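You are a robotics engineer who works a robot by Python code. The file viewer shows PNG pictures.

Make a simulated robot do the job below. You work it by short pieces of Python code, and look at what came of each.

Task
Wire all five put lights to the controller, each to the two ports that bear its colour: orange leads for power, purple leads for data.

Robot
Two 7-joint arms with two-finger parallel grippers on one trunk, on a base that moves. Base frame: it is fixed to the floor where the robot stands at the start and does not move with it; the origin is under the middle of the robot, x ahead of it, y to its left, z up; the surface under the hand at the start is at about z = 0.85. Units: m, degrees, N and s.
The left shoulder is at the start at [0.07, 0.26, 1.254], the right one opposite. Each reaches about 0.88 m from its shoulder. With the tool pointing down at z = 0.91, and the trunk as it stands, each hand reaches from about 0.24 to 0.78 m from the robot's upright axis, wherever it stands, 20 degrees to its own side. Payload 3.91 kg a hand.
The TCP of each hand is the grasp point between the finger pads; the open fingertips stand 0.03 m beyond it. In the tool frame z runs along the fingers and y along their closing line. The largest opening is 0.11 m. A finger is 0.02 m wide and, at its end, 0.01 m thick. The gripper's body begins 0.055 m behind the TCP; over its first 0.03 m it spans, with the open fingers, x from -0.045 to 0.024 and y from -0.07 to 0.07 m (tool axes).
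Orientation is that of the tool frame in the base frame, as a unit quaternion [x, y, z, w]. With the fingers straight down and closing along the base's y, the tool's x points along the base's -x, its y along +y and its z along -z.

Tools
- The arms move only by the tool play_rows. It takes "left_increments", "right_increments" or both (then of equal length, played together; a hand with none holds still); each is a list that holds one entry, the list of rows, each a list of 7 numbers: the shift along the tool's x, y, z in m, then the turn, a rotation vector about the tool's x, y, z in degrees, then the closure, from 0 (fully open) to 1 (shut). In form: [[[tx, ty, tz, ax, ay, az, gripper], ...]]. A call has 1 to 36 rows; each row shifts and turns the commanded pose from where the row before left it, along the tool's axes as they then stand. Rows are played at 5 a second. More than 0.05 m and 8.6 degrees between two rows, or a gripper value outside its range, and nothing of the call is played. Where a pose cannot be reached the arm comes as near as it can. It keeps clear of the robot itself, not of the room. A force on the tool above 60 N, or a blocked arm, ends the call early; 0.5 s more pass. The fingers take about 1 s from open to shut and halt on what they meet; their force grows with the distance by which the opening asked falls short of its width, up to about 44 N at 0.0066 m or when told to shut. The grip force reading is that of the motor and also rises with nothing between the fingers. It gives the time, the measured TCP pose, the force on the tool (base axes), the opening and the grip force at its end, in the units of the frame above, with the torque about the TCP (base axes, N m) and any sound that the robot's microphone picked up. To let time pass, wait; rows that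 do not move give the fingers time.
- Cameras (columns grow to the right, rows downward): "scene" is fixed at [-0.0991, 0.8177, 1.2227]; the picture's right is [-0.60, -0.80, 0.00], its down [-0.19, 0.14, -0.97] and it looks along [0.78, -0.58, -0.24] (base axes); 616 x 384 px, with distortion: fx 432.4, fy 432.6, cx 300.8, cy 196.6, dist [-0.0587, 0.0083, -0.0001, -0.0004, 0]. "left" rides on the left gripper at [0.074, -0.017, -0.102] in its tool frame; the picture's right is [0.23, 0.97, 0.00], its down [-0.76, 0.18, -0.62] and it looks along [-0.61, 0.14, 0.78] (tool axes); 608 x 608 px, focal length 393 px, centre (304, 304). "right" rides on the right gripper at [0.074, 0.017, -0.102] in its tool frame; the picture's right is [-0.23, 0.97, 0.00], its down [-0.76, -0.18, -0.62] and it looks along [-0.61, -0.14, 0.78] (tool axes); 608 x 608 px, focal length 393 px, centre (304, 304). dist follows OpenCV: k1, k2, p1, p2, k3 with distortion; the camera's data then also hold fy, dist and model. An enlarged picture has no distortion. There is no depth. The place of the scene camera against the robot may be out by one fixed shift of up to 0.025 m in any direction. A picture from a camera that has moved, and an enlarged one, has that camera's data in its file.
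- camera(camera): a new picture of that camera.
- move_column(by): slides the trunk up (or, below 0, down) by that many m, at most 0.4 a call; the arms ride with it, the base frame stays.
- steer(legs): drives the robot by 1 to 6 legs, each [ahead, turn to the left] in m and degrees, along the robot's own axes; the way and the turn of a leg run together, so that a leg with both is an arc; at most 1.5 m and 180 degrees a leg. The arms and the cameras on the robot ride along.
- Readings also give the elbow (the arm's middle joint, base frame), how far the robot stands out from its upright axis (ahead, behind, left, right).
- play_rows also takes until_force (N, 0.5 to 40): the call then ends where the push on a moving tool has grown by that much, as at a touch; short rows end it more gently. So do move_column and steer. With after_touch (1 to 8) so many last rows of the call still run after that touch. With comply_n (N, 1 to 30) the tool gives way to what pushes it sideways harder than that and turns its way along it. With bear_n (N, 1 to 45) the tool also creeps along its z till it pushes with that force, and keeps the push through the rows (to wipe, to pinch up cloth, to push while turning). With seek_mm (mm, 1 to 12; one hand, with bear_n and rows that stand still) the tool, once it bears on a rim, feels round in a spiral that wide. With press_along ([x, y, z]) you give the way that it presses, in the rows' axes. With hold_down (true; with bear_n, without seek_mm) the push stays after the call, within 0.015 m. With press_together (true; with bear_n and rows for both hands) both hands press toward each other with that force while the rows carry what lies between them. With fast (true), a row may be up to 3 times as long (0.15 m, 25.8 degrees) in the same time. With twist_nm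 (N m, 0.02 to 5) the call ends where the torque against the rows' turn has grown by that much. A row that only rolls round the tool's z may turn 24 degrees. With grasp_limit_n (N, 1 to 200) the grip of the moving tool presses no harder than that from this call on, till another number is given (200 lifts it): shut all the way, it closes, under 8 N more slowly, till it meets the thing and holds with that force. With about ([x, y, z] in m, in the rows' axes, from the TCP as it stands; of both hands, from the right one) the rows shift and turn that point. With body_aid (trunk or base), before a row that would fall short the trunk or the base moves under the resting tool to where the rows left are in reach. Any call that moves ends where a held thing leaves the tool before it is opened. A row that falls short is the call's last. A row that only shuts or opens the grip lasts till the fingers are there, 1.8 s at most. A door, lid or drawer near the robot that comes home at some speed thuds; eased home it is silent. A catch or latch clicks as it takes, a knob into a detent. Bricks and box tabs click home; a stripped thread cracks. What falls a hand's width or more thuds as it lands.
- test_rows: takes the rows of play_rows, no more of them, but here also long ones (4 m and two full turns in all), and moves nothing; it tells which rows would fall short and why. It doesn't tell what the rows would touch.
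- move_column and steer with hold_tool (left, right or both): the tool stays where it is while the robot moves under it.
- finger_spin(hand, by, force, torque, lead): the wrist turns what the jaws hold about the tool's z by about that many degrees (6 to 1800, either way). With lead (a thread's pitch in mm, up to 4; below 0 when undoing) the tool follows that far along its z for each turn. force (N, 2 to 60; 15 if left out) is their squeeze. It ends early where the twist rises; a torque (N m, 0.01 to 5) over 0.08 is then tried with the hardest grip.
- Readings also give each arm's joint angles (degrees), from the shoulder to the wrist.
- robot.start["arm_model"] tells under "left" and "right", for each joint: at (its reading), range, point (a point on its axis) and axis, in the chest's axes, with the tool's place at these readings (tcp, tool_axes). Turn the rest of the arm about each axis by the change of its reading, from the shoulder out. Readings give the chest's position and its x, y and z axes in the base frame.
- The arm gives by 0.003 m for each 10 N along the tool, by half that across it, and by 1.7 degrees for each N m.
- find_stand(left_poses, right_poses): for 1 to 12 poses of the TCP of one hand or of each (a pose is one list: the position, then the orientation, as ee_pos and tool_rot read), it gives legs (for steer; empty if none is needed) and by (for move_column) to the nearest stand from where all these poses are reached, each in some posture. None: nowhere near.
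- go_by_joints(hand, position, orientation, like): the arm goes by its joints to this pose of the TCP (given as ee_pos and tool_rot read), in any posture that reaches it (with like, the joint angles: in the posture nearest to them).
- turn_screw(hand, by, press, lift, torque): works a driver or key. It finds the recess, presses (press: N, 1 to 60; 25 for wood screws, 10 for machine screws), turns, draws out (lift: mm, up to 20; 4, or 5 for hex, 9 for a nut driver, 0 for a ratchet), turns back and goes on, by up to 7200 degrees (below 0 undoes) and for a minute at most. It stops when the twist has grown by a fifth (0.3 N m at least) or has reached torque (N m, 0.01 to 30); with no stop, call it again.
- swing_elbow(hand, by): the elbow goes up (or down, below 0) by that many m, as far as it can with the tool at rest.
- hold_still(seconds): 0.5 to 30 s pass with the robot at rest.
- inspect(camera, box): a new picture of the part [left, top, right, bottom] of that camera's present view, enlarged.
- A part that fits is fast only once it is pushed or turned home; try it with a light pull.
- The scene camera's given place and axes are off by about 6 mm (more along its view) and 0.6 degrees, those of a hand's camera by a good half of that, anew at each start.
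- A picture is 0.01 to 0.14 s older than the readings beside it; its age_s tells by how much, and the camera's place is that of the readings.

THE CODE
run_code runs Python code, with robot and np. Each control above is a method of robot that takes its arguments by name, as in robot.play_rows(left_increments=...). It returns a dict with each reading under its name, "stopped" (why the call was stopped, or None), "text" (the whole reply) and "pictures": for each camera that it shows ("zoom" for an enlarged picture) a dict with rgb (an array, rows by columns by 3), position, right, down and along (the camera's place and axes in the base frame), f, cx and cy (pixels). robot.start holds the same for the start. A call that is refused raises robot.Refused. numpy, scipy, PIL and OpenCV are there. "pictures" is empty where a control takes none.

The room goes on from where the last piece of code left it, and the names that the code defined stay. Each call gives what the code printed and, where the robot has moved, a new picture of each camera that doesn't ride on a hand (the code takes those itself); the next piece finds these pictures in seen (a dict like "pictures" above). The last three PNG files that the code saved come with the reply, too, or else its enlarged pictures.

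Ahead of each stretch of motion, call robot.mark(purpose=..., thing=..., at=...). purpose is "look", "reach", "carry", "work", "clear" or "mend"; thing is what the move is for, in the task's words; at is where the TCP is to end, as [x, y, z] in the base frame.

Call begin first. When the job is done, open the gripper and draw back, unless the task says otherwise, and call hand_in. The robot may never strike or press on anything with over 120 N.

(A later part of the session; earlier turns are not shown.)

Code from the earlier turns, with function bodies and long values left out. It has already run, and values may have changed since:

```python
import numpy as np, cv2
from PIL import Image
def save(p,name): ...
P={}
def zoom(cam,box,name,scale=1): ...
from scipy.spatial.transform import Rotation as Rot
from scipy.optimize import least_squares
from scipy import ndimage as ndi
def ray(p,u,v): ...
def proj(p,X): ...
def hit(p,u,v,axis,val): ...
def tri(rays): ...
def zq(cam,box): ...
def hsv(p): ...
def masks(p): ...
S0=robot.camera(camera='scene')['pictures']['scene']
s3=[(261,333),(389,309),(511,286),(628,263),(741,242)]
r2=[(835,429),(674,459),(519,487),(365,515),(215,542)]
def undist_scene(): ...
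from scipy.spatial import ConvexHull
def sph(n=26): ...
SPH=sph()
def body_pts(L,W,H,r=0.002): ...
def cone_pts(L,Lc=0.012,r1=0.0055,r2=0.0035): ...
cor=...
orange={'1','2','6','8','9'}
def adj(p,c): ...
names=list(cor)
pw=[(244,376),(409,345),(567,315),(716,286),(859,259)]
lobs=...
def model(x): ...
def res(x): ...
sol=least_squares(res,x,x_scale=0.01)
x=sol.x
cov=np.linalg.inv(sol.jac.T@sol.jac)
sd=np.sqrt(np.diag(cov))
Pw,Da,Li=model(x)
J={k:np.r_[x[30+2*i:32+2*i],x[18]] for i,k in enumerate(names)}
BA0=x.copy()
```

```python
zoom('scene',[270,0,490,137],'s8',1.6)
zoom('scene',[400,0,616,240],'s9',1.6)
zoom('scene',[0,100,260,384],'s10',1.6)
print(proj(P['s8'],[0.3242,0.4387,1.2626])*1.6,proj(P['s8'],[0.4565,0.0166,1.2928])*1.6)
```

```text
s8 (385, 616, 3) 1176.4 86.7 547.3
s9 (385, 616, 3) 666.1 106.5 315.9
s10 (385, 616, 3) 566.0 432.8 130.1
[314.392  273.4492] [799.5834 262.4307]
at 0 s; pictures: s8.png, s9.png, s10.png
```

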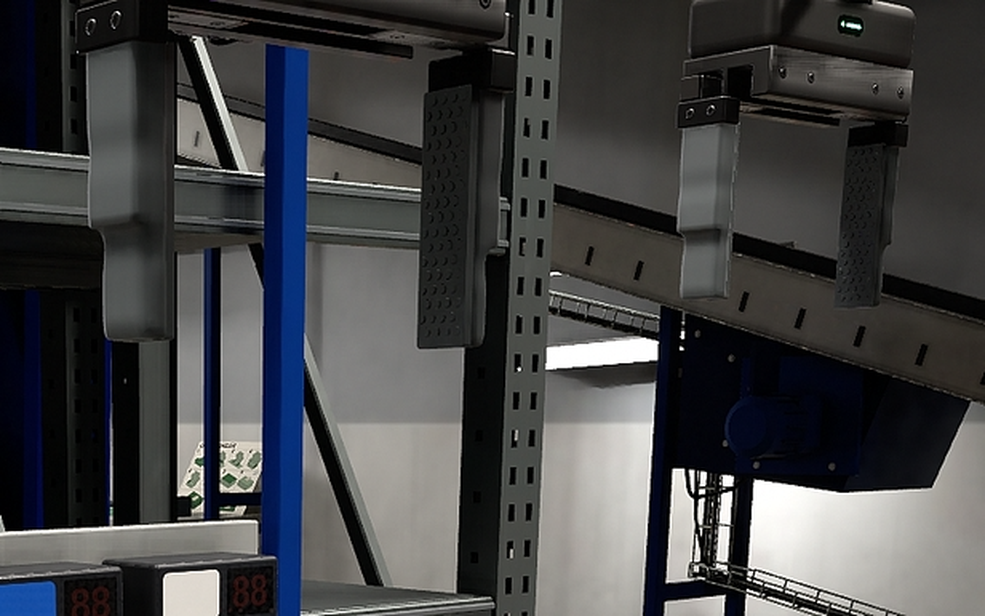

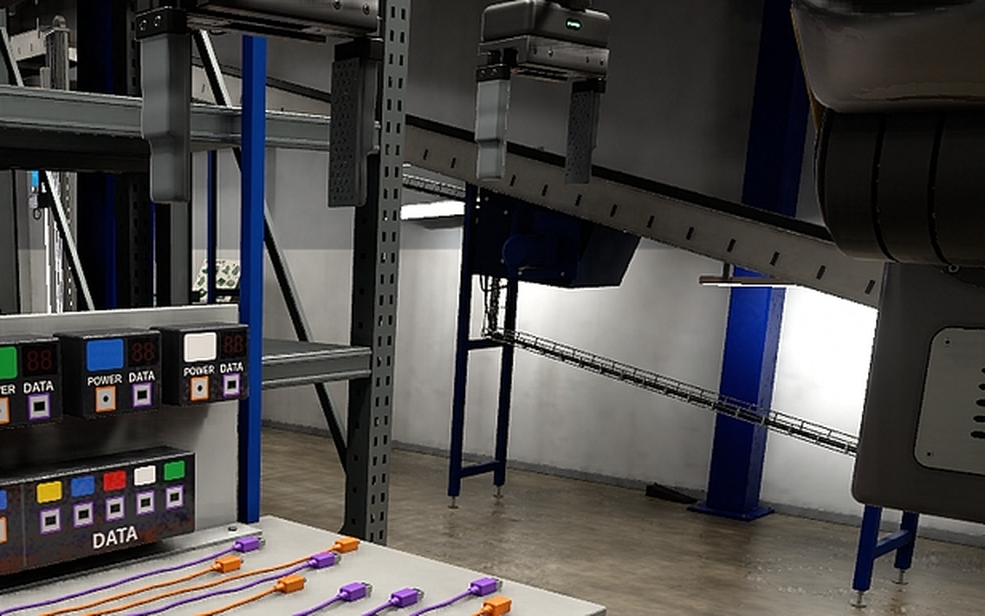

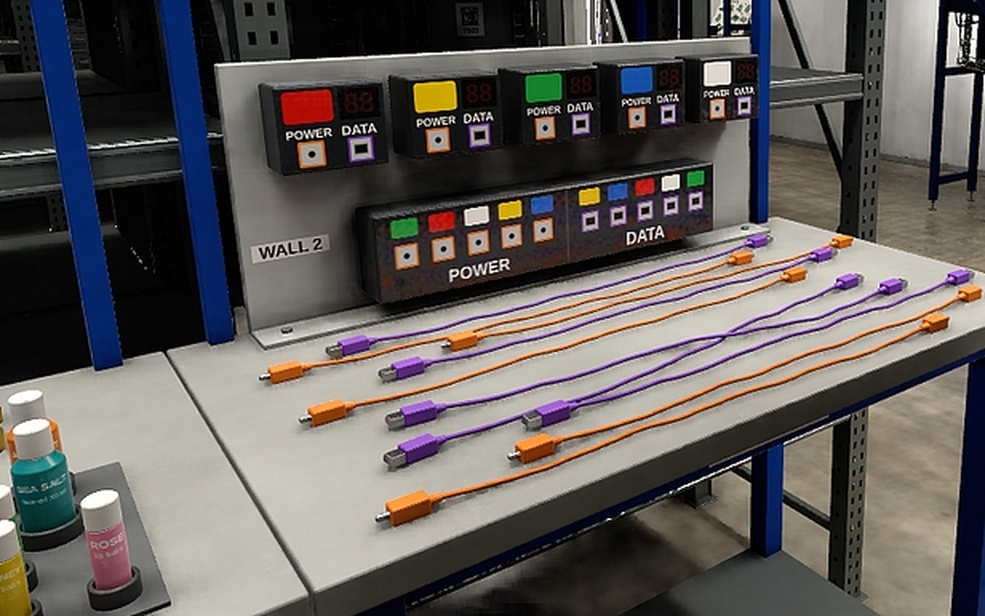

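```python
AM=robot.start['arm_model']
def rod(a,t):
    K=np.array([[0,-a[2],a[1]],[a[2],0,-a[0]],[-a[1],a[0],0]]);return np.eye(3)+np.sin(t)*K+(1-np.cos(t))*K@K
ARM={}
for h in('left','right'):
    m=AM[h];ax=np.array(m['axis']);ax/=np.linalg.norm(ax,axis=1)[:,None]
    ARM[h]=dict(at=np.array(m['at']),rg=np.array(m['range']),pt=np.array(m['point']),ax=ax,tcp=np.array(m['tcp']),R=Rot.from_matrix(np.array(m['tool_axes']).T).as_matrix())
def fk(h,q,full=False):
    A=ARM[h];Rm=np.eye(3);t=np.zeros(3);pts=[];axs=[]
    for i in range(7):
        p=A['pt'][i];pts.append(Rm@p+t);axs.append(Rm@A['ax'][i])
        Ri=rod(A['ax'][i],np.radians(q[i]-A['at'][i]));t=t+Rm@(p-Ri@p);Rm=Rm@Ri
    T=Rm@A['tcp']+t;Ro=Rm@A['R']
    if full: return T,Ro,np.array(pts),np.array(axs)
    return T,Ro
def toolR(head,tilt,roll=0):
    # heading of the plug axis (deg), lean of the fingers forward from vertical, roll about the plug axis
    t=np.radians(tilt);z=np.array([np.sin(t),0,-np.cos(t)]);y=np.array([0,1.,0]);xx=np.cross(y,z)
    return Rot.from_euler('z',head,degrees=True).as_matrix()@Rot.from_euler('x',roll,degrees=True).as_matrix()@np.c_[xx,y,z]
def ik(h,T,Ro,q0,it=80,mid=0.3):
    A=ARM[h];q=np.array(q0,float);lo,hi=A['rg'].T;c=(lo+hi)/2;w=(hi-lo)/2
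    for k in range(it):
        t,r,pts,axs=fk(h,q,True)
        e=np.r_[T-t,0.3*Rot.from_matrix(Ro@r.T).as_rotvec()]
        Jm=np.vstack([np.cross(axs,t-pts).T,0.3*axs.T])
        Ji=Jm.T@np.linalg.inv(Jm@Jm.T+1e-4*np.eye(6))
        u=(q-c)/w; g=-mid*u**5*(k<it-10)
        dq=Ji@e+(np.eye(7)-Ji@Jm)@g
        dq*=min(1,0.3/(np.abs(dq).max()+1e-9))
        q=np.clip(q+np.degrees(dq),lo,hi)
        if mid==0 and np.linalg.norm(e)<1e-5: break
    t,r=fk(h,q);err=np.linalg.norm(np.r_[T-t,0.3*Rot.from_matrix(Ro@r.T).as_rotvec()])
    return q,err,np.min(np.minimum(q-lo,hi-q))
for h in ARM: print(h,fk(h,np.zeros(7),True))
rng=np.random.default_rng(0)
def allik(h,T,Ro,n=20):
    out=[]
    for k in range(n):
        lo,hi=ARM[h]['rg'].T;q,e,m=ik(h,T,Ro,rng.uniform(lo,hi))
        if e<1e-3 and not any(np.abs(q-o[0]).max()<25 for o in out): out.append((q,m))
    return sorted(out,key=lambda o:-o[1])
import time;t0=time.time()
chest=np.array([0.1,0.28,1.2556])
for h in ARM:
  for nm,T,Ro in [('L',[0.65,0.58,0.87],toolR(90,35)),('R',[0.65,0.0,0.87],toolR(-90,35)),('ins',[0.84,0.28,0.94],toolR(0,35))]:
    print(h,nm)
    for q,m in allik(h,np.array(T)-chest,Ro): print('   ',q.round(0),round(m),(fk(h,q,True)[2][3]+chest).round(2))
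print(time.time()-t0)
```

```text
left (array([ 0.0701,  0.26  , -0.8779]), array([[-1.    , -0.0001,  0.0002],
       [-0.0001,  1.    ,  0.0002],
       [-0.0002,  0.0002, -1.    ]]), array([[ 0.0698,  0.1875,  0.0001],
       [ 0.0698,  0.2599,  0.0001],
       [ 0.0699,  0.2599, -0.1134],
       [ 0.101 ,  0.26  , -0.3783],
       [ 0.0701,  0.26  , -0.6104],
       [ 0.0701,  0.26  , -0.6879],
       [ 0.0701,  0.26  , -0.7429]]), array([[ 0.    , -1.    , -0.0002],
       [ 1.    ,  0.    ,  0.0002],
       [-0.0003, -0.0002,  1.    ],
       [ 0.0001, -1.    , -0.0002],
       [ 1.    ,  0.0001,  0.0002],
       [ 0.0001, -1.    , -0.0002],
       [-0.0002, -0.0002,  1.    ]]))
right (array([ 0.0697, -0.2603, -0.878 ]), array([[-1.    , -0.0002,  0.0002],
       [-0.0002,  1.    ,  0.0002],
       [-0.0002,  0.0002, -1.    ]]), array([[ 0.0698, -0.1881,  0.    ],
       [ 0.0698, -0.2604, -0.    ],
       [ 0.0698, -0.2604, -0.1136],
       [ 0.1007, -0.2604, -0.3784],
       [ 0.0697, -0.2603, -0.6105],
       [ 0.0697, -0.2603, -0.688 ],
       [ 0.0697, -0.2603, -0.743 ]]), array([[ 0.    , -1.    , -0.0002],
       [-1.    , -0.    , -0.    ],
       [ 0.0001,  0.0002, -1.    ],
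       [-0.    , -1.    , -0.0002],
       [-1.    , -0.0001, -0.0001],
       [ 0.0001, -1.    , -0.0002],
       [ 0.0002,  0.0002, -1.    ]]))
left L
    [  91.    8. -134.   78.  -80.   -2. -110.] 4 [0.55 0.57 1.24]
left R
left ins
    [ 64.  -6. -50.  47. -45. -63.  90.] 17 [0.52 0.48 1.11]
    [ 52. -10. -35.  55.  -7. -75.  42.] 13 [0.48 0.46 1.05]
right L
right R
    [  91.    5. -134.   77.  -80.   -0. -108.] 4 [0.55 0.01 1.24]
right ins
    [ 62.  -6. -45.  49. -40. -67.  81.] 17 [0.51 0.08 1.1 ]
    [ 53. -10. -35.  55. -10. -75.  45.] 13 [0.48 0.1  1.05]
8.29753565788269
at 0 s; pictures: none, as the robot has not moved
```

```python
def rodb(a,t):
    K=np.array([[0,-a[2],a[1]],[a[2],0,-a[0]],[-a[1],a[0],0]]);return np.eye(3)+np.sin(t)[:,None,None]*K+(1-np.cos(t))[:,None,None]*(K@K)
def fkb(h,Q):
    A=ARM[h];N=len(Q);Rm=np.tile(np.eye(3),(N,1,1));t=np.zeros((N,3));pts=[];axs=[]
    for i in range(7):
        p=A['pt'][i];pts.append(Rm@p+t);axs.append(Rm@A['ax'][i])
        Ri=rodb(A['ax'][i],np.radians(Q[:,i]-A['at'][i]));t=t+np.einsum('nij,nj->ni',Rm,p-Ri@p);Rm=Rm@Ri
    return Rm@A['tcp']+t,Rm@A['R'],np.stack(pts,1),np.stack(axs,1)
def ikb(h,T,Ro,Q,it=70,mid=0.25):
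    A=ARM[h];lo,hi=A['rg'].T;Q=Q.copy()
    for k in range(it):
        t,r,pts,axs=fkb(h,Q)
        e=np.c_[T-t,0.3*Rot.from_matrix(Ro@r.transpose(0,2,1)).as_rotvec()]
        Jm=np.concatenate([np.cross(axs,t[:,None]-pts),0.3*axs],2).transpose(0,2,1)
        d=np.minimum(Q-lo,hi-Q);s=np.where(Q-lo<hi-Q,1,-1)
        Wt=np.clip(d/15,0.02,1)
        JW=Jm*Wt[:,None,:]
        Ji=JW.transpose(0,2,1)@np.linalg.inv(JW@Jm.transpose(0,2,1)+3e-5*np.eye(6))
        g=mid*s*np.exp(-d/15)*(k<it-10)
        dq=np.einsum('nij,nj->ni',Ji,e-np.einsum('nij,nj->ni',Jm,g))+g
        dq*=np.minimum(1,0.35/(np.abs(dq).max(1,keepdims=True)+1e-9))
        Q=np.clip(Q+np.degrees(dq),lo,hi)
    t,r,_,_=fkb(h,Q);e=np.linalg.norm(np.c_[T-t,0.3*Rot.from_matrix(Ro@r.transpose(0,2,1)).as_rotvec()],axis=1)
    return Q,e,np.minimum(Q-lo,hi-Q).min(1)
def best(h,poses,n=6,seed=None):
    lo,hi=ARM[h]['rg'].T
    T=np.repeat([p[0] for p in poses],n,0);Ro=np.repeat([p[1] for p in poses],n,0)
    Q=np.array([30,15,0,70,0,-40,0])+rng.normal(size=(len(T),7))*np.array([20,15,45,20,30,25,70]);Q=np.clip(Q,lo+5,hi-5)
    Q,e,m=ikb(h,T,Ro,Q);m=np.where(e<1e-3,m,-e*1000).reshape(-1,n);i=m.argmax(1)
    return m.max(1),Q.reshape(-1,n,7)[np.arange(len(i)),i]
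def gp(c,head,tilt,roll=0):
    Ro=toolR(head,tilt,roll);return np.array(c)-0.022*Ro[:,2],Ro
t0=time.time()
tilt=35
Ls=[gp([J[k][0],J[k][1]+0.025,0.85],92,tilt) for k in('1L','3L','6L','8L','9L')]
Rs=[gp([J[k][0],J[k][1]-0.025,0.85],-88,tilt) for k in('1R','3R','6R','8R','9R')]
Is=[gp(p-[0.015,0,0],2,tilt) for p in(Pw[0],Pw[4],Da[4],Li[0],Li[3],Li[5],Li[9])]
for bx in(0.0,0.1):
 for by in(0.0,0.15,0.28):
  for bz in(1.2556,1.35,1.42):
    ch=np.array([bx,by,bz]);s=''
    for h in ARM:
        m,Q=best(h,[(T-ch,Ro) for T,Ro in Ls+Rs+Is]);m=np.clip(m,-99,99).round().astype(int)
        s+=f' {h[0]} L{m[:5]} R{m[5:10]} I{m[10:]}\n'
    print(ch);print(s,end='')
print(time.time()-t0)
```

```text
[0.     0.     1.2556]
 l L[ 17   5 -23 -44 -99] R[ 38  27  21 -90 -74] I[-31  16 -28 -43  29  29 -43]
 r L[-99 -99 -99 -99 -99] R[-60 -42 -99 -87 -99] I[-99 -99 -88 -99 -99 -99 -39]
[0.   0.   1.35]
 l L[ 31  18 -49 -76 -99] R[ 38  19 -22 -99 -99] I[-58 -27 -54 -59   8  26 -57]
 r L[-99 -99 -99 -99 -99] R[-58   9 -99 -99 -99] I[-99 -99 -99 -99 -99 -99 -43]
[0.   0.   1.42]
 l L[ 45  33 -81 -99 -99] R[ 42  11 -63 -99 -99] I[-85 -54 -81 -75 -22  -7 -69]
 r L[-99 -99 -99 -99 -99] R[-99   3 -99 -99 -99] I[-99 -99 -99 -99 -99 -99 -59]
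[0.     0.15   1.2556]
 l L[  0 -48  24 -37 -69] R[ 33 -78 -20 -99 -99] I[ 22  -2 -83  26  29  14 -99]
 r L[-99 -99 -99 -99 -99] R[  0 -51 -35 -56 -99] I[-99 -99 -28 -99 -99 -99  18]
[0.   0.15 1.35]
 l L[ 12   7  -5 -71 -99] R[ 30 -99 -58 -99 -99] I[-28 -30 -99  -3  27  -8 -99]
 r L[-99 -99 -99 -99 -99] R[-24   7 -67 -95 -99] I[-99 -99 -56 -99 -99 -99  -7]
[0.   0.15 1.42]
 l L[ 24  20 -43 -99 -99] R[ 26 -99 -86 -99 -99] I[-52 -57 -99 -25  -4 -24 -99]
 r L[-99 -99 -99 -99 -99] R[  9  23 -98 -99 -99] I[-99 -99 -83 -99 -99 -99 -24]
[0.     0.28   1.2556]
 l L[-82   6  14 -57 -59] R[ 12 -99 -99 -99 -99] I[ 24 -30 -99  32  16 -38 -99]
 r L[-99   8 -99 -99 -99] R[  8   8  16 -47 -88] I[-99 -60  -7 -99 -99 -22  28]
[0.   0.28 1.35]
 l L[  2   6  22 -84 -99] R[  8 -99 -99 -99 -99] I[-20 -58 -99  31  -1 -48 -99]
 r L[-99  -9 -99 -99 -99] R[  7  12 -38 -79 -99] I[-99 -86 -33 -99 -99 -33   8]
[0.   0.28 1.42]
 l L[ 13  18 -37 -99 -99] R[-32 -99 -99 -99 -99] I[-49 -84 -99  14 -22 -63 -99]
 r L[-99 -87 -99 -99 -99] R[  8  26 -67 -99 -99] I[-99 -99 -61 -99 -99 -49 -17]
[0.1    0.     1.2556]
 l L[ 18   0  25  17 -26] R[23 33 38  7 21] I[42 32 23 37 25 20 11]
 r L[-99 -99 -99 -99 -99] R[-99   0 -99 -11 -99] I[-99 -99   1 -99 -99 -99  11]
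[0.1  0.   1.35]
 l L[ 25  11  41  28 -67] R[ 38  30  37 -42 -24] I[40 35 23 41 31 32 13]
 r L[-99 -99 -99 -99 -99] R[-42   0 -99 -50 -99] I[-99 -99 -48 -99 -99 -99  17]
[0.1  0.   1.42]
 l L[ 40  22  -3 -27 -99] R[ 42  27  16 -68 -69] I[ 8 39 15 29 41 36 12]
 r L[-99 -99 -99 -99 -99] R[ -7   9 -99 -75 -99] I[-99 -99 -67 -99 -99 -99  15]
[0.1    0.15   1.2556]
 l L[-3  7 10  7 27] R[ 34   9  23 -99 -19] I[ 27  30   2  21  23  17 -99]
 r L[-99 -99 -99 -99 -99] R[-99 -99   0  12 -37] I[-99 -99  26 -99 -99 -26  19]
[0.1  0.15 1.35]
 l L[  9  -9  20  26 -17] R[ 34   5   8 -99 -60] I[ 41  33 -28  38  31  22 -97]
 r L[-99 -99 -99 -99 -99] R[-88 -23   7  -3 -72] I[-99 -99  22 -99 -99 -55  27]
[0.1  0.15 1.42]
 l L[ 20  10  38 -42 -58] R[ 32 -67 -10 -99 -87] I[ 36  26 -52  41  34  29 -99]
 r L[-99 -99 -99 -99 -99] R[  0   8 -35 -38 -99] I[-99 -99  14 -99 -99 -71  35]
[0.1    0.28   1.2556]
 l L[-99   9   8   6  18] R[ 14 -99 -76 -99 -99] I[ 30  21 -99  18  18  11 -99]
 r L[-99  16 -99 -61 -99] R[-99   7 -23  17  15] I[-99  10  30 -99 -34  12  25]
[0.1  0.28 1.35]
 l L[-19 -49  10  -3  -7] R[ 14 -99 -99 -99 -99] I[ 40  20 -99  29  22  12 -99]
 r L[-99  14 -99 -77 -99] R[  7   9  13  27 -36] I[-99   0  31 -99 -59  20  33]
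[0.1  0.28 1.42]
 l L[  8   4  29 -46 -47] R[ 12 -99 -92 -99 -99] I[ 37   8 -99  35  29  12 -99]
 r L[-99   8 -99 -99 -99] R[  7  15  20 -31 -70] I[-99 -35  25 -99 -77  19  38]
8.864360809326172
at 0 s; pictures: none, as the robot has not moved
```

```python
for tilt in(30,35):
  Ls=[gp([J[k][0],J[k][1]+0.025,0.85],92,tilt) for k in[f'{i}L' for i in range(1,11)]]
  Rs=[gp([J[k][0],J[k][1]-0.025,0.85],-88,tilt) for k in[f'{i}R' for i in range(1,10)]]
  Is=[gp(p-[0.015,0,0],2,tilt) for p in(Pw[0],Pw[4],Da[4],Li[0],Li[3],Li[5],Li[9])]
  for bx in(0.11,0.14,0.17):
   for bz in(1.2556,1.32,1.38):
    ch=np.array([bx,0,bz]);h='left'
    m,Q=best(h,[(T-ch,Ro) for T,Ro in Ls+Rs+Is],n=10);m=np.clip(m,-99,99).round().astype(int)
    print(tilt,ch,f'L{m[:10]} R{m[10:19]} I{m[19:]}')
    if tilt==35 and bx==0.14 and bz==1.32: print(Q.round(0))
```

```text
30 [0.11   0.     1.2556] L[ 22   8   9  14  15  27  19  16 -19 -21] R[21 36 29 37 37 37 24  6 25] I[39 34 22 34 25 22  9]
30 [0.11 0.   1.32] L[ 20  12  12  19  18  37  30  31 -42 -46] R[ 31  36  29  40  41  40  19 -12  12] I[41 39 24 38 25 22 11]
30 [0.11 0.   1.38] L[ 31  19  16  31  29  37  34  25 -69 -77] R[ 40  35  27  39  36  35   8 -42 -25] I[34 42 20 38 36 31 11]
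30 [0.14   0.     1.2556] L[24 12  8 15 17 24 16 12 27 26] R[17 32 30 37 37 39 29 13 32] I[32 27 18 24 24 21  8]
30 [0.14 0.   1.32] L[ 20  11   6  17  17  31  24  23 -22 -17] R[26 37 30 39 42 37 25  4 27] I[41 35 23 34 27 23 12]
30 [0.14 0.   1.38] L[ 31  19  15  30  27  43  39  37 -44 -46] R[ 36  37  29  37  39  40  12 -18  12] I[43 43 25 40 28 26 14]
30 [0.17   0.     1.2556] L[26 10  7 13 16 24 13  7 36 30] R[12 28 29 35 37 38 32 19 35] I[26 22 19 24 24 21 10]
30 [0.17 0.   1.32] L[21 11 10 16 16 26 20 17 28 28] R[22 36 30 42 39 40 30 14 34] I[37 27 25 23 26 13 11]
30 [0.17 0.   1.38] L[ 31  19  15  26  26  40  33  32 -23 -18] R[32 37 30 36 36 43 25  6 27] I[41 40 29 32 27 24 14]
35 [0.11   0.     1.2556] L[ 17   3   7  11  15  25  18  17 -18 -26] R[22 37 33 38 38 37 27 10 28] I[41 32 20 31 26 18 12]
35 [0.11 0.   1.32] L[ 21   9   6  19  18  35  32  30 -42 -42] R[ 31  39  32  38  43  42  22 -11  13] I[46 41 27 41 29 26 14]
35 [0.11 0.   1.38] L[ 32  18  15  33  29  40  32  21 -68 -70] R[ 41  38  30  41  37  36  12 -41 -29] I[38 50 21 43 35 34 15]
35 [0.14   0.     1.2556] L[19  3  6 10 11 21 13 10 30 27] R[17 32 33 39 39 39 32 16 35] I[37 30 23 24 26 22 13]
35 [0.14 0.   1.32] L[ 21   9   9  17  17  30  24  22 -16 -19] R[26 40 33 39 40 37 28 10 29] I[41 39 23 35 27 21 14]
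[[ -12.   33.   16.  103.    0.  -94.   82.]
 [  -7.   36.   -5.  111.    1. -106.  100.]
 [  84.   38. -136.  101.  -75.  -27. -107.]
 [  13.   34.   -7.   86.   -2.  -98.   94.]
 [   3.   35.    1.   95.   -1.  -98.   90.]
 [  30.   26.   -9.   57.   54.  -80.   34.]
 [  34.   26.  -26.   59.   37.  -91.   62.]
 [  40.   20.  -34.   53.   38.  -93.   68.]
 [  67.   21.  147.   10.    3.   51.  -91.]
 [  61.   17.  -26.    6.    8.  -64.   84.]
 [  49.   35.  -88.  118.  -45.  -28.   59.]
 [  57.   17.  -95.  104.  -43.  -26.   67.]
 [  56.   10.  -88.   90.  -48.  -22.   62.]
 [  59.   23.  -91.   95.  -45.  -14.   58.]
 [  62.   24.  -92.   87.  -44.   -5.   54.]
 [  65.   22.  -90.   73.  -47.    5.   46.]
 [  70.    5. -103.   52.  -40.   16.   52.]
 [  72.  -13. -125.   27.  -25.   35.   69.]
 [  73.    6. -114.   36.  -35.   36.   49.]
 [  38.   22.   18.   59.  -43.  -63.   20.]
 [  37.   18.   -8.   73.  -45.  -66.   52.]
 [  42.   -0.  -34.   67.  -10.  -73.   45.]
 [  53.   25.   36.   55.  -49.  -80.    8.]
 [  84.   47.  -87.   79.  -57.  -21.  117.]
 [  40.    1.   -1.   88.   -1.  -94.    3.]
 [  76.   -6.  -61.   49.  -70.  -56.  123.]]
35 [0.14 0.   1.38] L[ 31  18  14  28  27  41  39  36 -43 -43] R[ 37  39  32  40  41  41  21 -17   8] I[43 47 26 43 31 30 17]
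35 [0.17   0.     1.2556] L[21  0 -7  8 11 19 12 10 36 31] R[12 27 33 34 38 40 35 22 39] I[31 25 23 25 25 21 12]
35 [0.17 0.   1.32] L[22  9  4 16 17 27 20 16 29 28] R[22 36 34 38 46 44 32 17 36] I[39 38 27 27 26 23 13]
35 [0.17 0.   1.38] L[ 32  18  14  25  26  40  36  32 -15 -20] R[33 40 33 43 40 42 26  4 29] I[43 45 29 37 36 25 18]
at 0 s; pictures: none, as the robot has not moved
```

```python
for X in [(0.25,0.2,0.2),(0.28,0.2,0.2),(0.32,0.2,0.2),(0.36,0.2,0.2),(0.28,0,0.2),(0.32,0,0.2),(0.36,0,0.2),(0.3,0.25,0.0),(0.36,-0.1,0.2)]:
    print(X,proj(P['L0'],X).round(),proj(P['R0'],X).round())
L0=adj(P['L0'],BA0[6:12]);R0=adj(P['R0'],BA0[12:18])
print('feet',hit(L0,105,48,2,0),hit(L0,362,103,2,0),hit(L0,394,108,2,0),hit(R0,263,57,2,0))
print('table edge',hit(L0,0,113,2,0.843),hit(L0,474,207,2,0.843),hit(R0,168,111,2,0.843),hit(R0,520,8,2,0.843))
for z in(0.15,0.25,0.35): print('shelf',z,hit(L0,72,59,2,z),hit(L0,362,121,2,z))
Sz=adj(P['s9'],BA0[:6]);print('trunk',[hit(Sz,855/1.6,490/1.6,1,y) for y in(0,0.1,0.15)],[hit(Sz,795/1.6,20/1.6,1,y) for y in(0,0.1,0.15)])
zoom('left',[0,0,304,304],'l3',1.3)
Ss=adj(P['s10'],BA0[:6])
def onface(p,u,v,off=0):
    o,d=ray(p,u,v);n=np.array([np.cos(BA0[21]),np.sin(BA0[21]),0]);O=np.array([BA0[19],BA0[20],0])+n*off
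    return o+d*((O-o)@n)/(d@n)
for nm,uv in [('s2',(97,208)),('s2',(133,590)),('s3',(819,70)),('s3',(818,378)),('s1',(130,152)),('s1',(176,538)),('s7',(872,140)),('s7',(868,402))]:
    print(nm,onface(adj(P[nm],BA0[:6]),uv[0]/1.6,uv[1]/1.6))
print('flange',hit(adj(P['s4'],BA0[:6]),62/1.6,107/1.6,2,0.843),hit(adj(P['s5'],BA0[:6]),230/1.6,95/1.6,2,0.843),'board',hit(adj(P['s4'],BA0[:6]),24/1.6,62/1.6,2,0.847))
print('board top',onface(Ss,216/1.6,64/1.6,0.05),onface(Ss,750/1.6,40/1.6,0.05))
```

```text
(0.25, 0.2, 0.2) [208. -38.] [ 366. -110.]
(0.28, 0.2, 0.2) [207. -21.] [368. -90.]
(0.32, 0.2, 0.2) [205.   1.] [370. -66.]
(0.36, 0.2, 0.2) [204.  21.] [372. -42.]
(0.28, 0, 0.2) [116. -47.] [279. -62.]
(0.32, 0, 0.2) [117. -24.] [283. -39.]
(0.36, 0, 0.2) [118.  -3.] [288. -17.]
(0.3, 0.25, 0.0) [239.  -4.] [378. -73.]
(0.36, -0.1, 0.2) [ 73. -15.] [247.  -4.]
feet [ 0.5103 -0.114   0.    ] [0.4816 0.6655 0.    ] [0.4726 0.7695 0.    ] [ 0.504  -0.1219  0.    ]
table edge [0.4486 0.084  0.843 ] [0.4315 0.7133 0.843 ] [ 0.4604 -0.1623  0.843 ] [0.4522 0.2656 0.843 ]
shelf 0.15 [ 0.5268 -0.1425  0.15  ] [0.5012 0.6535 0.15  ]
shelf 0.25 [ 0.504  -0.0962  0.25  ] [0.4805 0.6344 0.25  ]
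shelf 0.35 [ 0.4812 -0.05    0.35  ] [0.4598 0.6153 0.35  ]
trunk [array([0.1899, 0.    , 1.0398]), array([0.154 , 0.1   , 1.0605]), array([0.1361, 0.15  , 1.0709])] [array([0.2707, 0.    , 1.36  ]), array([0.225, 0.1  , 1.342]), array([0.2022, 0.15  , 1.333 ])]
l3 (608, 608, 3) 785.9 608.0 608.0
s2 [0.8664 0.5311 0.967 ]
s2 [0.8664 0.5309 0.8694]
s3 [0.8819 0.0495 0.9682]
s3 [0.8819 0.0499 0.8694]
s1 [0.8636 0.6186 1.1141]
s1 [0.8636 0.6182 1.0261]
s7 [ 0.8847 -0.0368  1.115 ]
s7 [ 0.8847 -0.0364  1.0261]
flange [0.875  0.6543 0.843 ] [ 0.8946 -0.0726  0.843 ] board [0.9244 0.6574 0.847 ]
board top [0.9123 0.6591 1.138 ] [ 0.9356 -0.0627  1.133 ]
at 0 s; pictures: l3.png
```

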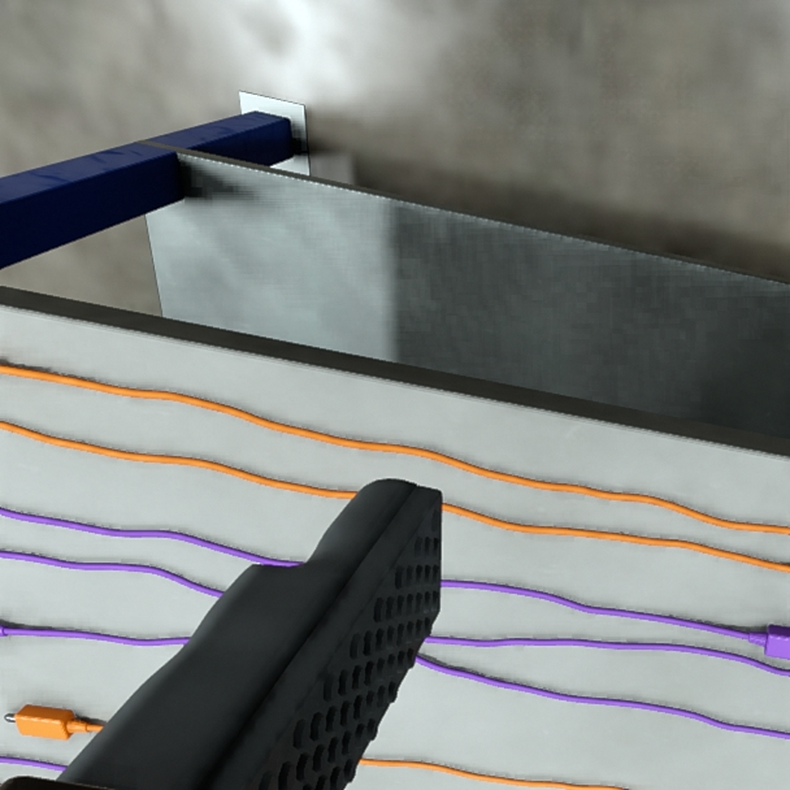

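```python
robot.mark(purpose='reach',thing='leads on the bench',at=[0.484,0.439,1.31])
r=robot.steer(legs=[[0.16,0]]);print(r['text'])
r=robot.move_column(by=0.05);print(r['text'])
ST=r
L=robot.camera(camera='left'); R=robot.camera(camera='right')
save(L['pictures']['left'],'l.png'); save(R['pictures']['right'],'r.png');print(L['text']);print(L.keys())
```

```text
clock: 2.1
left_ee_pos: [0.4846, 0.4388, 1.2629]
left_tool_rot: [-0.001, 1.0, 0.0, 0.0]
left_force: [-0.4, 0.2, -0.5]
left_torque: [0.01, -0.03, -0.03]
left_finger_gap: 0.1102
left_finger_force: 0.0
left_joint angles: [3.5, 135.5, 16.4, 125.7, -72.6, 46.7, 138.6]
left_elbow: [0.2429, 0.52, 1.532]
right_ee_pos: [0.6176, 0.0186, 1.2929]
right_tool_rot: [-0.002, 1.0, 0.002, 0.001]
right_force: [-0.2, 0.3, 0.5]
right_torque: [0.0, -0.03, -0.01]
right_finger_gap: 0.1101
right_finger_force: 0.1
right_joint angles: [137.4, -4.7, -102.2, 80.0, -83.7, 49.3, 172.3]
right_elbow: [0.4922, -0.1986, 1.5257]
trunk travel left (down, up): [-0.764, 0.176]
robot x, y, heading: [0.1604, 0.0027, 0.1]
stands out: [0.503, 0.284, 0.602, 0.323]
chest position: [0.1612, 0.0002, 1.2541]
chest axes: [[1.0, 0.0034, 0.0011], [-0.0034, 1.0, -0.0002], [-0.0011, 0.0002, 1.0]]
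clock: 3.4
left_ee_pos: [0.4863, 0.4394, 1.3111]
left_tool_rot: [-0.001, 1.0, 0.0, -0.001]
left_force: [0.2, -0.7, 0.2]
left_torque: [0.01, 0.03, 0.01]
left_finger_gap: 0.1102
left_finger_force: 0.0
left_joint angles: [3.5, 135.4, 16.5, 125.7, -72.6, 46.7, 138.7]
left_elbow: [0.2457, 0.5225, 1.582]
right_ee_pos: [0.6187, 0.0191, 1.3414]
right_tool_rot: [-0.002, 1.0, 0.002, 0.0]
right_force: [-1.2, -1.4, -0.2]
right_torque: [0.02, -0.01, 0.01]
right_finger_gap: 0.1101
right_finger_force: 0.0
right_joint angles: [137.4, -4.7, -102.2, 80.0, -83.7, 49.3, 172.2]
right_elbow: [0.4904, -0.1968, 1.5744]
trunk travel left (down, up): [-0.814, 0.126]
robot x, y, heading: [0.1604, 0.0027, 0.1]
stands out: [0.505, 0.284, 0.603, 0.323]
chest position: [0.162, 0.002, 1.3032]
chest axes: [[1.0, 0.0034, -0.0003], [-0.0034, 1.0, -0.0005], [0.0003, 0.0005, 1.0]]
taken
dict_keys(['stopped', 'text', 'taken', 'pictures'])
at 3 s; pictures: scene, l.png, r.png
```

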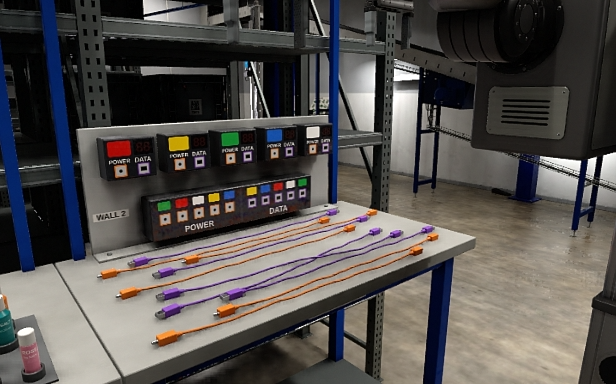

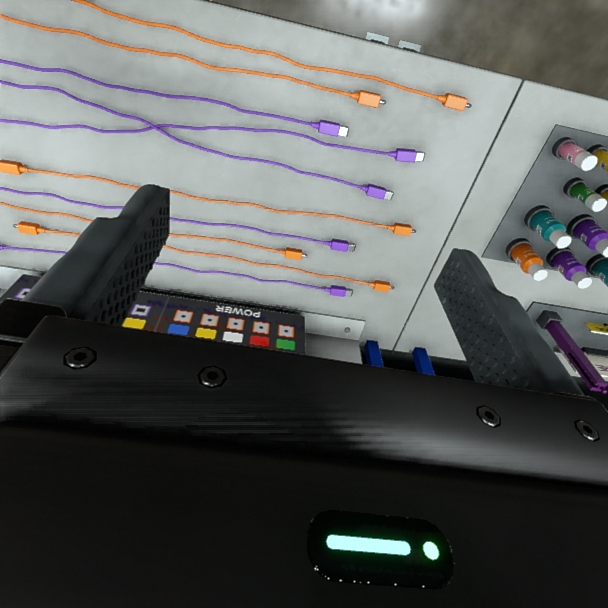

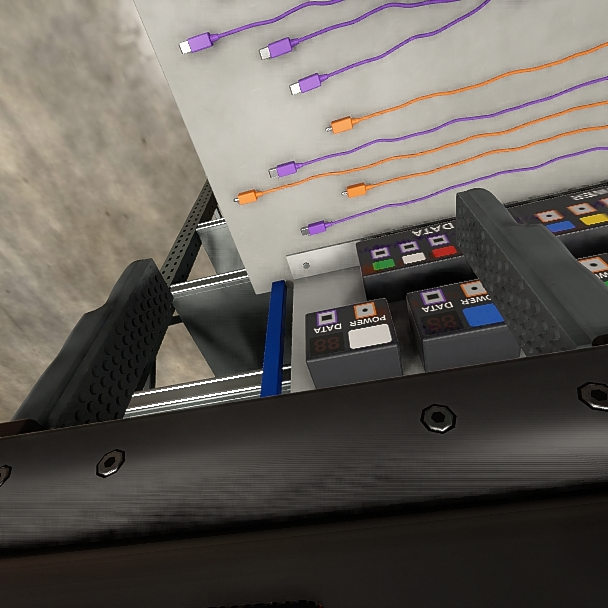

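```python
def Rc(p): 
    return Rot.from_matrix(np.c_[p['right'],p['down'],p['along']]).as_matrix()
def cadj(p,c):
    q={k:p[k] for k in p};R0=Rc(p);q['position']=np.array(p['position'])+R0@c[:3];R1=R0@Rot.from_rotvec(c[3:6]).as_matrix()
    q['right'],q['down'],q['along']=R1.T;return q
def toown(p,c): R0=Rc(p);return np.r_[R0.T@c[:3],R0.T@c[3:]]
CAL={'scene':toown(S0,BA0[:6]),'left':toown(P['L0'],BA0[6:12]),'right':toown(P['R0'],BA0[12:18])}
def fix(p): return cadj(p,CAL[p['cam']])
def base(cam):
    p=robot.camera(camera=cam)['pictures'][cam];p['cam']=cam;return p
def projd(p,X):
    if 'dist' not in p: return proj(p,X)
    u=(proj(p,X)-[p['cx'],p['cy']])/p['f'];r2=(u**2).sum(-1,keepdims=True);k=p['dist']
    return u*(1+k[0]*r2+k[1]*r2**2)*p['f']+[p['cx'],p['cy']]
def zoomat(b,X,half=0.03,minpx=None):
    # enlarged picture round the point X; b is the whole picture of that camera
    q=fix(b);uv=projd(q,X);z=(np.array(X)-q['position'])@q['along'];H,W=b['rgb'].shape[:2]
    if z<0.03 or not(5<uv[0]<W-5 and 5<uv[1]<H-5): return None
    hh=max(half*b['f']/z,H/12);hw=hh*W/H;hh=min(hh,H/2);hw=min(hw,W/2)
    u=np.clip(uv[0],hw,W-hw);v=np.clip(uv[1],hh,H-hh)
    p=zq(b['cam'],[round(u-hw),round(v-hh),round(u+hw),round(v+hh)]);p['cam']=b['cam'];return p
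YAW=BA0[21]
def panel(): return np.array([np.cos(YAW),np.sin(YAW),0]),np.array([-np.sin(YAW),np.cos(YAW),0]),np.array([0,0,1.])
def rect(p,X,half=0.022,res=0.0002):
    n,t,Z=panel();g=np.arange(-half,half+1e-9,res);A,B=np.meshgrid(g,g)
    uv=proj(fix(p),X-A[...,None]*t-B[...,None]*Z).astype(np.float32)-0.5
    return cv2.remap(p['rgb'],uv[...,0],uv[...,1],cv2.INTER_LINEAR)
PORT={}
for c,X in zip(['green','red','white','yellow','blue'],Pw): PORT['cP'+c]=X
for c,X in zip(['yellow','blue','red','white','green'],Da): PORT['cD'+c]=X
for i,c in enumerate(['red','yellow','green','blue','white']): PORT['lP'+c]=Li[2*i];PORT['lD'+c]=Li[2*i+1]
B={c:base(c) for c in('scene','left','right')}
ZP={}
rows=[]
for c in B:
    ims=[]
    for k,X in PORT.items():
        p=zoomat(B[c],X);ZP[c,k]=p
        ims.append(cv2.resize(rect(p,X),(110,110),interpolation=cv2.INTER_AREA) if p else np.zeros((110,110,3),np.uint8))
    rows+= [np.hstack(ims[:10]),np.hstack(ims[10:])]
Image.fromarray(np.vstack(rows)).save('a.png')
Image.fromarray(np.hstack([rect(ZP['scene',k],PORT[k],0.02,0.0001) for k in('lPred','lDred','cDyellow')])).save('b.png')
```

```text
at 3 s; pictures: a.png, b.png
```

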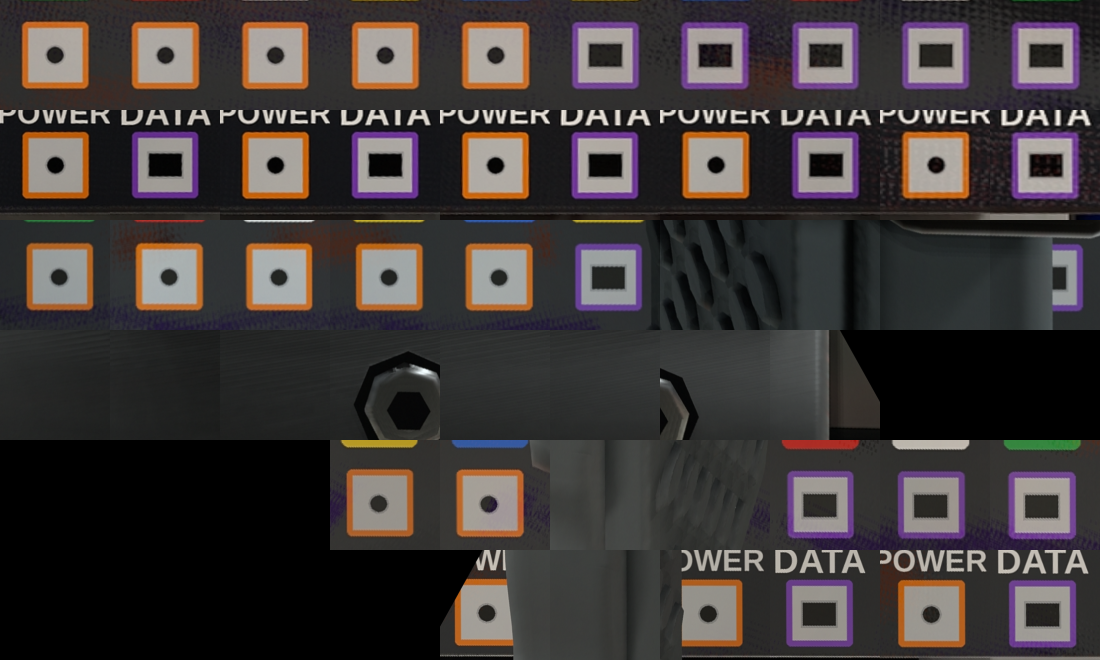

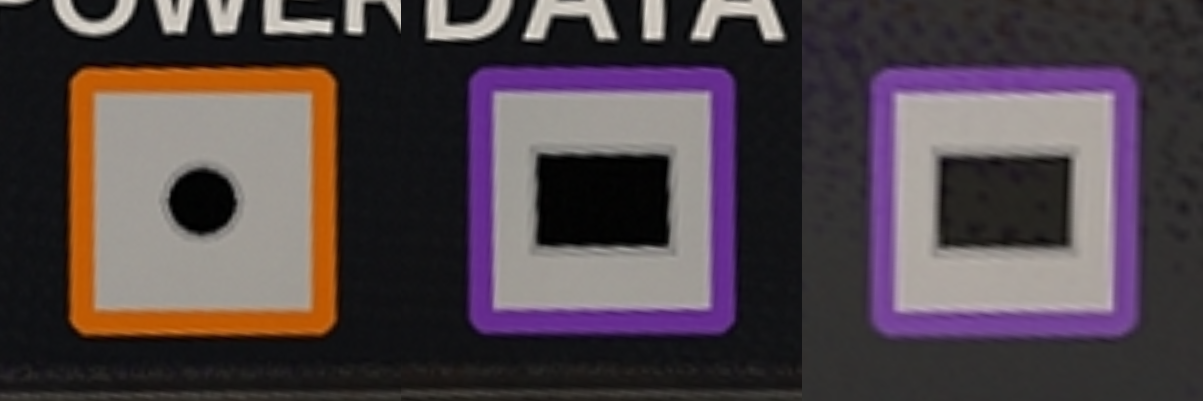

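```python
def port_tpl(kind,res=0.0002,half=0.014):
    s=4;g=(np.arange(-round(half/res)*s-s//2,round(half/res)*s+s//2)+0.5)*res/s;A,Bb=np.meshgrid(g,g);m=np.maximum(abs(A),abs(Bb))
    im=np.zeros(A.shape+(3,),np.float32)+35
    im[m<0.0133]=(200,105,15) if kind=='P' else (120,55,165)
    im[m<0.0109]=160
    im[(np.hypot(A,Bb)<0.0035) if kind=='P' else ((abs(A)<0.0068)&(abs(Bb)<0.0047))]=25
    return cv2.GaussianBlur(cv2.resize(im,None,fx=1/s,fy=1/s,interpolation=cv2.INTER_AREA),(0,0),1)
TPL={k:port_tpl(k) for k in 'PD'}
def find_port(p,k,half=0.022):
    X=PORT[k];res=0.0002;im=rect(p,X,half,res).astype(np.float32);T=TPL[k[1]]
    c=cv2.matchTemplate(im,T,cv2.TM_CCOEFF_NORMED);i,j=np.unravel_index(c.argmax(),c.shape)
    if not(0<i<c.shape[0]-1 and 0<j<c.shape[1]-1): return None,0
    di=0.5*(c[i-1,j]-c[i+1,j])/(c[i-1,j]-2*c[i,j]+c[i+1,j]);dj=0.5*(c[i,j-1]-c[i,j+1])/(c[i,j-1]-2*c[i,j]+c[i,j+1])
    a=(j+dj-(c.shape[1]-1)/2)*res;b=(i+di-(c.shape[0]-1)/2)*res;n,t,Z=panel()
    return X-a*t-b*Z,c[i,j]
def strip(p): return {k:v for k,v in p.items() if k!='rgb'}
OBS=[]  # (station, picture, name, uv)
for (c,k),p in ZP.items():
    if p is None: continue
    X,s=find_port(p,k)
    if s>0.88: OBS.append((c+'1' if c!='scene' else 'scene',strip(p),k,proj(fix(p),X)))
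    if s>0.6: print(c,k,round(s,2),((X-PORT[k])*1000).round(1))
DIM={'P':dict(L=0.028,W=0.0155,H=0.0155,r=0.0015,Lc=0.011,r1=0.0048,r2=0.003),'D':dict(L=0.028,W=0.0155,H=0.0125,r=0.0015,Lc=0.011,r1=0.0048,r2=0.003)}
def colourness(p,kind):
    a=p['rgb'].astype(np.float32);R_,G_,B_=a[...,0],a[...,1],a[...,2];s=a.max(2)+25
    return np.clip((R_-B_)/s,0,0.5)*(R_>G_) if kind=='P' else np.clip(np.minimum(B_-G_,(R_-G_)*2.5)/s,0,0.33)*1.5
def outline(q,d,Rp,c,step=5):
    parts=[body_pts(d['L'],d['W'],d['H'],d['r']),cone_pts(d['L'],d['Lc'],d['r1'],d['r2'])]
    uv=[proj(q,m@Rp.T+c) for m in parts];hl=[ConvexHull(u) for u in uv];out=[]
    cord=np.array([[-d['L']/2-d['Lc']-e,0.0024*np.cos(a),0.0024*np.sin(a)] for e in(0,0.006) for a in np.arange(8)*np.pi/4]);hc=ConvexHull(proj(q,cord@Rp.T+c))
    for i in(0,1):
        v=hl[i].vertices
        for a,b in zip(v,np.roll(v,-1)):
            e=uv[i][b]-uv[i][a];ln=np.linalg.norm(e);n=np.array([e[1],-e[0]])/ln;m=int(ln/step+np.random.rand())
            for w in (np.arange(m)+0.5)/max(m,1):
                u=uv[i][a]+w*e
                if (hl[1-i].equations@np.r_[u,1]).max()>3 and (hc.equations@np.r_[u,1]).max()>3: out.append((i,a,b,w,*u,*n))
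    return np.array(out)
def mpts(o,d):
    parts=[body_pts(d['L'],d['W'],d['H'],d['r']),cone_pts(d['L'],d['Lc'],d['r1'],d['r2'])];allp=np.vstack(parts);off=(o[:,0]*len(parts[0])).astype(int)
    return allp[off+o[:,1].astype(int)]*(1-o[:,3:4])+allp[off+o[:,2].astype(int)]*o[:,3:4]
def edges(p,C,o,rad,dark=None):
    s=np.arange(-rad-3,rad+3.01,0.5);U=o[:,None,4:6]+s[None,:,None]*o[:,None,6:8]-0.5
    pr=ndi.map_coordinates(C,[U[...,1],U[...,0]],order=1,mode='nearest')
    g=-ndi.gaussian_filter1d(pr,2.0,axis=1,order=1);j=np.clip((g*np.exp(-0.5*(s/(rad*1.2))**2))[:,6:-6].argmax(1)+6,6,len(s)-7);ar=np.arange(len(o))
    g0,g1,g2=g[ar,j-1],g[ar,j],g[ar,j+1];dj=np.clip(0.5*(g0-g2)/np.minimum(g0-2*g1+g2,-1e-9),-1,1)
    ok=(pr[ar,j-6]-pr[ar,j+6]>0.18)&(U.min((1,2))>0)&(U[...,0].max(1)<C.shape[1]-1)&(U[...,1].max(1)<C.shape[0]-1)
    if dark is not None:
        V=ndi.map_coordinates(p['rgb'].max(2).astype(np.float32),[U[ar,j+6,1],U[ar,j+6,0]],order=1,mode='nearest');ok&=V>dark
    return o[:,4:6]+(s[j]+dj*0.5)[:,None]*o[:,6:8],ok
def Rzyx(yaw,pitch=0,roll=0): return Rot.from_euler('ZYX',[yaw,pitch,roll]).as_matrix()
def fitplug(ps,kind,pose,x0,prior,rads=(4,2,1,0.6),dims=None,dark=None,keep=None):
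    # pose(x)->(R,c); prior: sigmas about x0; rads in mm
    Cs=[cv2.GaussianBlur(colourness(p,kind),(0,0),0.8) for p in ps];qs=[fix(p) for p in ps];x=np.array(x0,float);x0=x.copy()
    dm=dims or (lambda x:DIM[kind])
    for rad in rads:
        Rp,c=pose(x);E=[]
        for p,q,C in zip(ps,qs,Cs):
            k=q['f']/((c-q['position'])@q['along'])/1000
            o=outline(q,dm(x),Rp,c,max(3,k*0.6));m,ok=edges(p,C,o,max(rad*k,2),dark)
            if keep: ok&=keep(p,o,mpts(o,dm(x)))
            E.append((q,o[ok],m[ok],k,len(o)))
        def f(x):
            Rp,c=pose(x);d=dm(x);r=[((proj(q,mpts(o,d)@Rp.T+c)-m)*o[:,6:8]).sum(1)/k/0.15 for q,o,m,k,_ in E if len(o)]
            return np.concatenate(r+[(x-x0)/prior])
        s=least_squares(f,x,x_scale=np.minimum(prior,0.01),loss='cauchy',f_scale=max(1,rad*2));x=s.x
    r=s.fun[:-len(x)];sd=np.sqrt(np.diag(np.linalg.pinv(s.jac.T@s.jac)))
    return x,dict(n=len(r),frac=round(float((abs(r)<2.5).sum()/sum(e[4] for e in E)),2),med=round(float(np.median(abs(r))*0.15),3) if len(r) else 9,sd=sd)
def drawplug(p,kind,Rp,c,size=None):
    q=fix(p);im=p['rgb'].copy();o=outline(q,DIM[kind],Rp,c,4)
    for u in o[:,4:6]: cv2.circle(im,(int(round((u[0]-.5)*8)),int(round((u[1]-.5)*8))),8,(0,255,0),-1,cv2.LINE_AA,3)
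    return im if size is None else cv2.resize(im,(int(size*im.shape[1]/im.shape[0]),size),interpolation=cv2.INTER_AREA)
ZT=0.843
def kindof(k): return 'P' if k[:-1] in orange else 'D'
def coarse(p,kind,c,yaw,span=0.012,yaws=(-8,0,8)):
    # slide the outline over the table until the colour fills it
    q=fix(p);C=colourness(p,kind);bestv=(-9,None);d=DIM[kind];g=np.arange(-0.04,0.04001,0.0005);A,Bb=np.meshgrid(g,g,indexing='ij')
    uv=proj(q,c+np.stack([A,Bb,0*A],-1)).astype(np.float32);im=cv2.remap(C,uv[...,0],uv[...,1],cv2.INTER_LINEAR)
    for dy in yaws:
        Rp=Rzyx(yaw+np.radians(dy));T=np.zeros(im.shape,np.float32)
        for m in(body_pts(d['L'],d['W'],d['H'],d['r']),cone_pts(d['L'],d['Lc'],d['r1'],d['r2'])):
            W_=m@Rp.T+c;o=q['position'];W_=o+(W_-o)*((c[2]-o[2])/(W_[:,2]-o[2]))[:,None]-c
            cv2.fillConvexPoly(T,cv2.convexHull(((W_[:,1::-1]+0.04)/0.0005).round().astype(np.int32)),1)
        T=T-0.7*(cv2.dilate(T,np.ones((9,9)))-T);cc=cv2.filter2D(im,-1,T,borderType=cv2.BORDER_CONSTANT);cc[(abs(A)>span)|(abs(Bb)>span)]=-9
        i,j=np.unravel_index(cc.argmax(),cc.shape)
        if cc[i,j]>bestv[0]: bestv=(cc[i,j],np.array([c[0]+g[i],c[1]+g[j],yaw+np.radians(dy)]))
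    return bestv[1]
PL={k:np.array([J[k][0],J[k][1]+(0.025 if k[-1]=='L' else -0.025),np.radians(92 if k[-1]=='L' else -88)]) for k in J}
def tablepose(kind): return lambda x:(Rzyx(x[2]),np.array([x[0],x[1],ZT+DIM[kind]['H']/2]))
def look_plug(b,k,span=0.012,yaws=(-8,0,8),half=0.035):
    kind=kindof(k);Rp,c=tablepose(kind)(PL[k]);p=zoomat(b,c,half)
    if p is None: return None
    x0=coarse(p,kind,c,PL[k][2],span,yaws)
    x,inf=fitplug([p],kind,tablepose(kind),x0,np.array([0.01,0.01,0.3]),rads=(2,1,0.7))
    return p,x,inf
ZL={};ims=[]
for c in B:
    for k in sorted(PL):
        try: o=look_plug(B[c],k)
        except Exception as e: print(c,k,'err',e);continue
        if o:
            ZL[c,k]=o;print(c,k,((o[1]-PL[k])[:2]*1000).round(1),np.degrees(o[1][2]).round(1),o[2]['frac'],o[2]['med'])
for key in [('scene','1L'),('scene','5L'),('left','1L'),('left','4L'),('right','6R'),('right','10R')]:
    p,x,_=ZL[key];kd=kindof(key[1]);ims.append(drawplug(p,kd,*tablepose(kd)(x)))
Image.fromarray(np.vstack([np.hstack(ims[:2])[:,:1216],np.hstack(ims[2:4])])).save('a.png');Image.fromarray(np.hstack(ims[4:])).save('b.png')
```

```text
scene cPgreen 0.98 [ 0.  -0.1 -0.1]
scene cPred 0.98 [ 0.  -0.2 -0.2]
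scene cPwhite 0.97 [ 0.  -0.2 -0.2]
scene cPyellow 0.98 [ 0.  -0.1 -0.2]
scene cPblue 0.97 [ 0.  -0.3 -0.2]
scene cDyellow 0.98 [ 0.  -0.2 -0.2]
scene cDblue 0.97 [ 0.  -0.1 -0.3]
scene cDred 0.97 [ 0.  -0.3 -0.3]
scene cDwhite 0.97 [ 0.  -0.3 -0.3]
scene cDgreen 0.97 [ 0.  -0.3 -0.3]
scene lPred 0.98 [ 0.  -0.2 -0.1]
scene lDred 0.98 [ 0.  -0.1 -0. ]
scene lPyellow 0.98 [ 0.  -0.2 -0.2]
scene lDyellow 0.98 [ 0.  -0.1 -0.1]
scene lPgreen 0.98 [ 0.  -0.2 -0.2]
scene lDgreen 0.98 [ 0.  -0.  -0.2]
scene lPblue 0.97 [ 0.  -0.3 -0. ]
scene lDblue 0.97 [ 0.  -0.3 -0.1]
scene lPwhite 0.97 [ 0.  -0.4 -0.1]
scene lDwhite 0.97 [ 0.  -0.2 -0.2]
left cPgreen 0.97 [ 0.1 -1.9 -0.7]
left cPred 0.97 [ 0.1 -1.7 -0.7]
left cPwhite 0.97 [ 0.1 -1.7 -0.8]
left cPyellow 0.97 [ 0.1 -1.7 -0.8]
left cPblue 0.97 [ 0.1 -1.7 -0.9]
left cDyellow 0.98 [ 0.  -1.4 -1. ]
right cPyellow 0.96 [-0.1  2.1 -3.2]
right cPblue 0.96 [-0.1  2.  -3.4]
right cDred 0.96 [-0.1  1.9 -4. ]
right cDwhite 0.95 [-0.   1.5 -4.3]
right cDgreen 0.95 [-0.   1.2 -4.4]
right lPgreen 0.76 [-0.1  3.  -3.1]
right lPblue 0.87 [-0.1  2.2 -3.3]
right lDblue 0.97 [-0.1  2.2 -3.5]
right lPwhite 0.97 [-0.   1.4 -3.5]
right lDwhite 0.97 [-0.   1.  -3.8]
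scene 10L [-0.9 -0. ] 91.3 0.46 0.352
scene 10R [-0.5  1.9] -86.2 0.49 0.454
scene 1L [-2.3  0.8] 93.3 0.52 0.284
scene 1R [-2.   3.2] -87.9 0.59 0.251
scene 2L [-1.1  0. ] 90.6 0.55 0.208
scene 2R [-1.5  4.1] -86.8 0.65 0.134
scene 3L [ 1.4 -1.6] 90.9 0.45 0.213
scene 3R [ 3.3 -2.7] -87.1 0.6 0.108
scene 4L [ 1.3 -0.7] 90.3 0.46 0.327
scene 4R [ 4.4 -2.4] -84.7 0.56 0.133
scene 5L [-3.4 -0.5] 100.5 0.5 0.283
scene 5R [ 4.9 -1.9] -82.6 0.6 0.136
scene 6L [-1.5  0.6] 91.2 0.54 0.285
scene 6R [-1.5  3.7] -86.0 0.66 0.151
scene 7L [-1.4 -0.8] 95.8 0.48 0.295
scene 7R [ 2.8 -1. ] -86.6 0.57 0.252
scene 8L [-1.2 -0.1] 90.5 0.78 0.122
scene 8R [0.5 0.2] -87.7 0.71 0.129
scene 9L [-2.6 -0.2] 94.5 0.59 0.311
scene 9R [-3.7  4.6] -88.8 0.59 0.138
left 10L [-2.8 -1.5] 93.4 0.97 0.159
left 1L [ 1.7 -2.6] 89.7 0.62 0.191
left 2L [ 1.  -2.2] 91.0 0.66 0.152
left 3L [ 0.3 -1.4] 91.8 0.98 0.144
left 4L [ 2.5 -2.1] 87.1 0.93 0.052
left 5L [-2.4 -2.1] 98.1 0.92 0.071
left 6L [ 0.4 -3. ] 91.9 0.57 0.277
left 6R [1.1 0.7] -84.6 0.41 0.307
left 7L [-0.3 -2.5] 92.2 0.97 0.107
left 8L [ 0.8 -2.7] 90.7 0.58 0.234
left 9L [ 1.6 -4. ] 90.1 0.54 0.338
left 9R [-1.1  1.4] -88.9 0.6 0.242
right 10R [-1.4  1.3] -86.1 0.97 0.189
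right 3R [-1.7  1.9] -88.0 0.97 0.133
right 4R [-0.5  2. ] -85.6 0.99 0.155
right 5R [0.1 1.9] -84.0 0.99 0.098
right 6R [-0.6  1.5] -86.0 0.68 0.172
right 7R [-1.6  2. ] -87.5 0.98 0.067
right 8R [-0.1 -1.1] -87.2 0.71 0.156
right 9R [-2.4  1.6] -89.0 0.69 0.157
at 3 s; pictures: a.png, b.png
```

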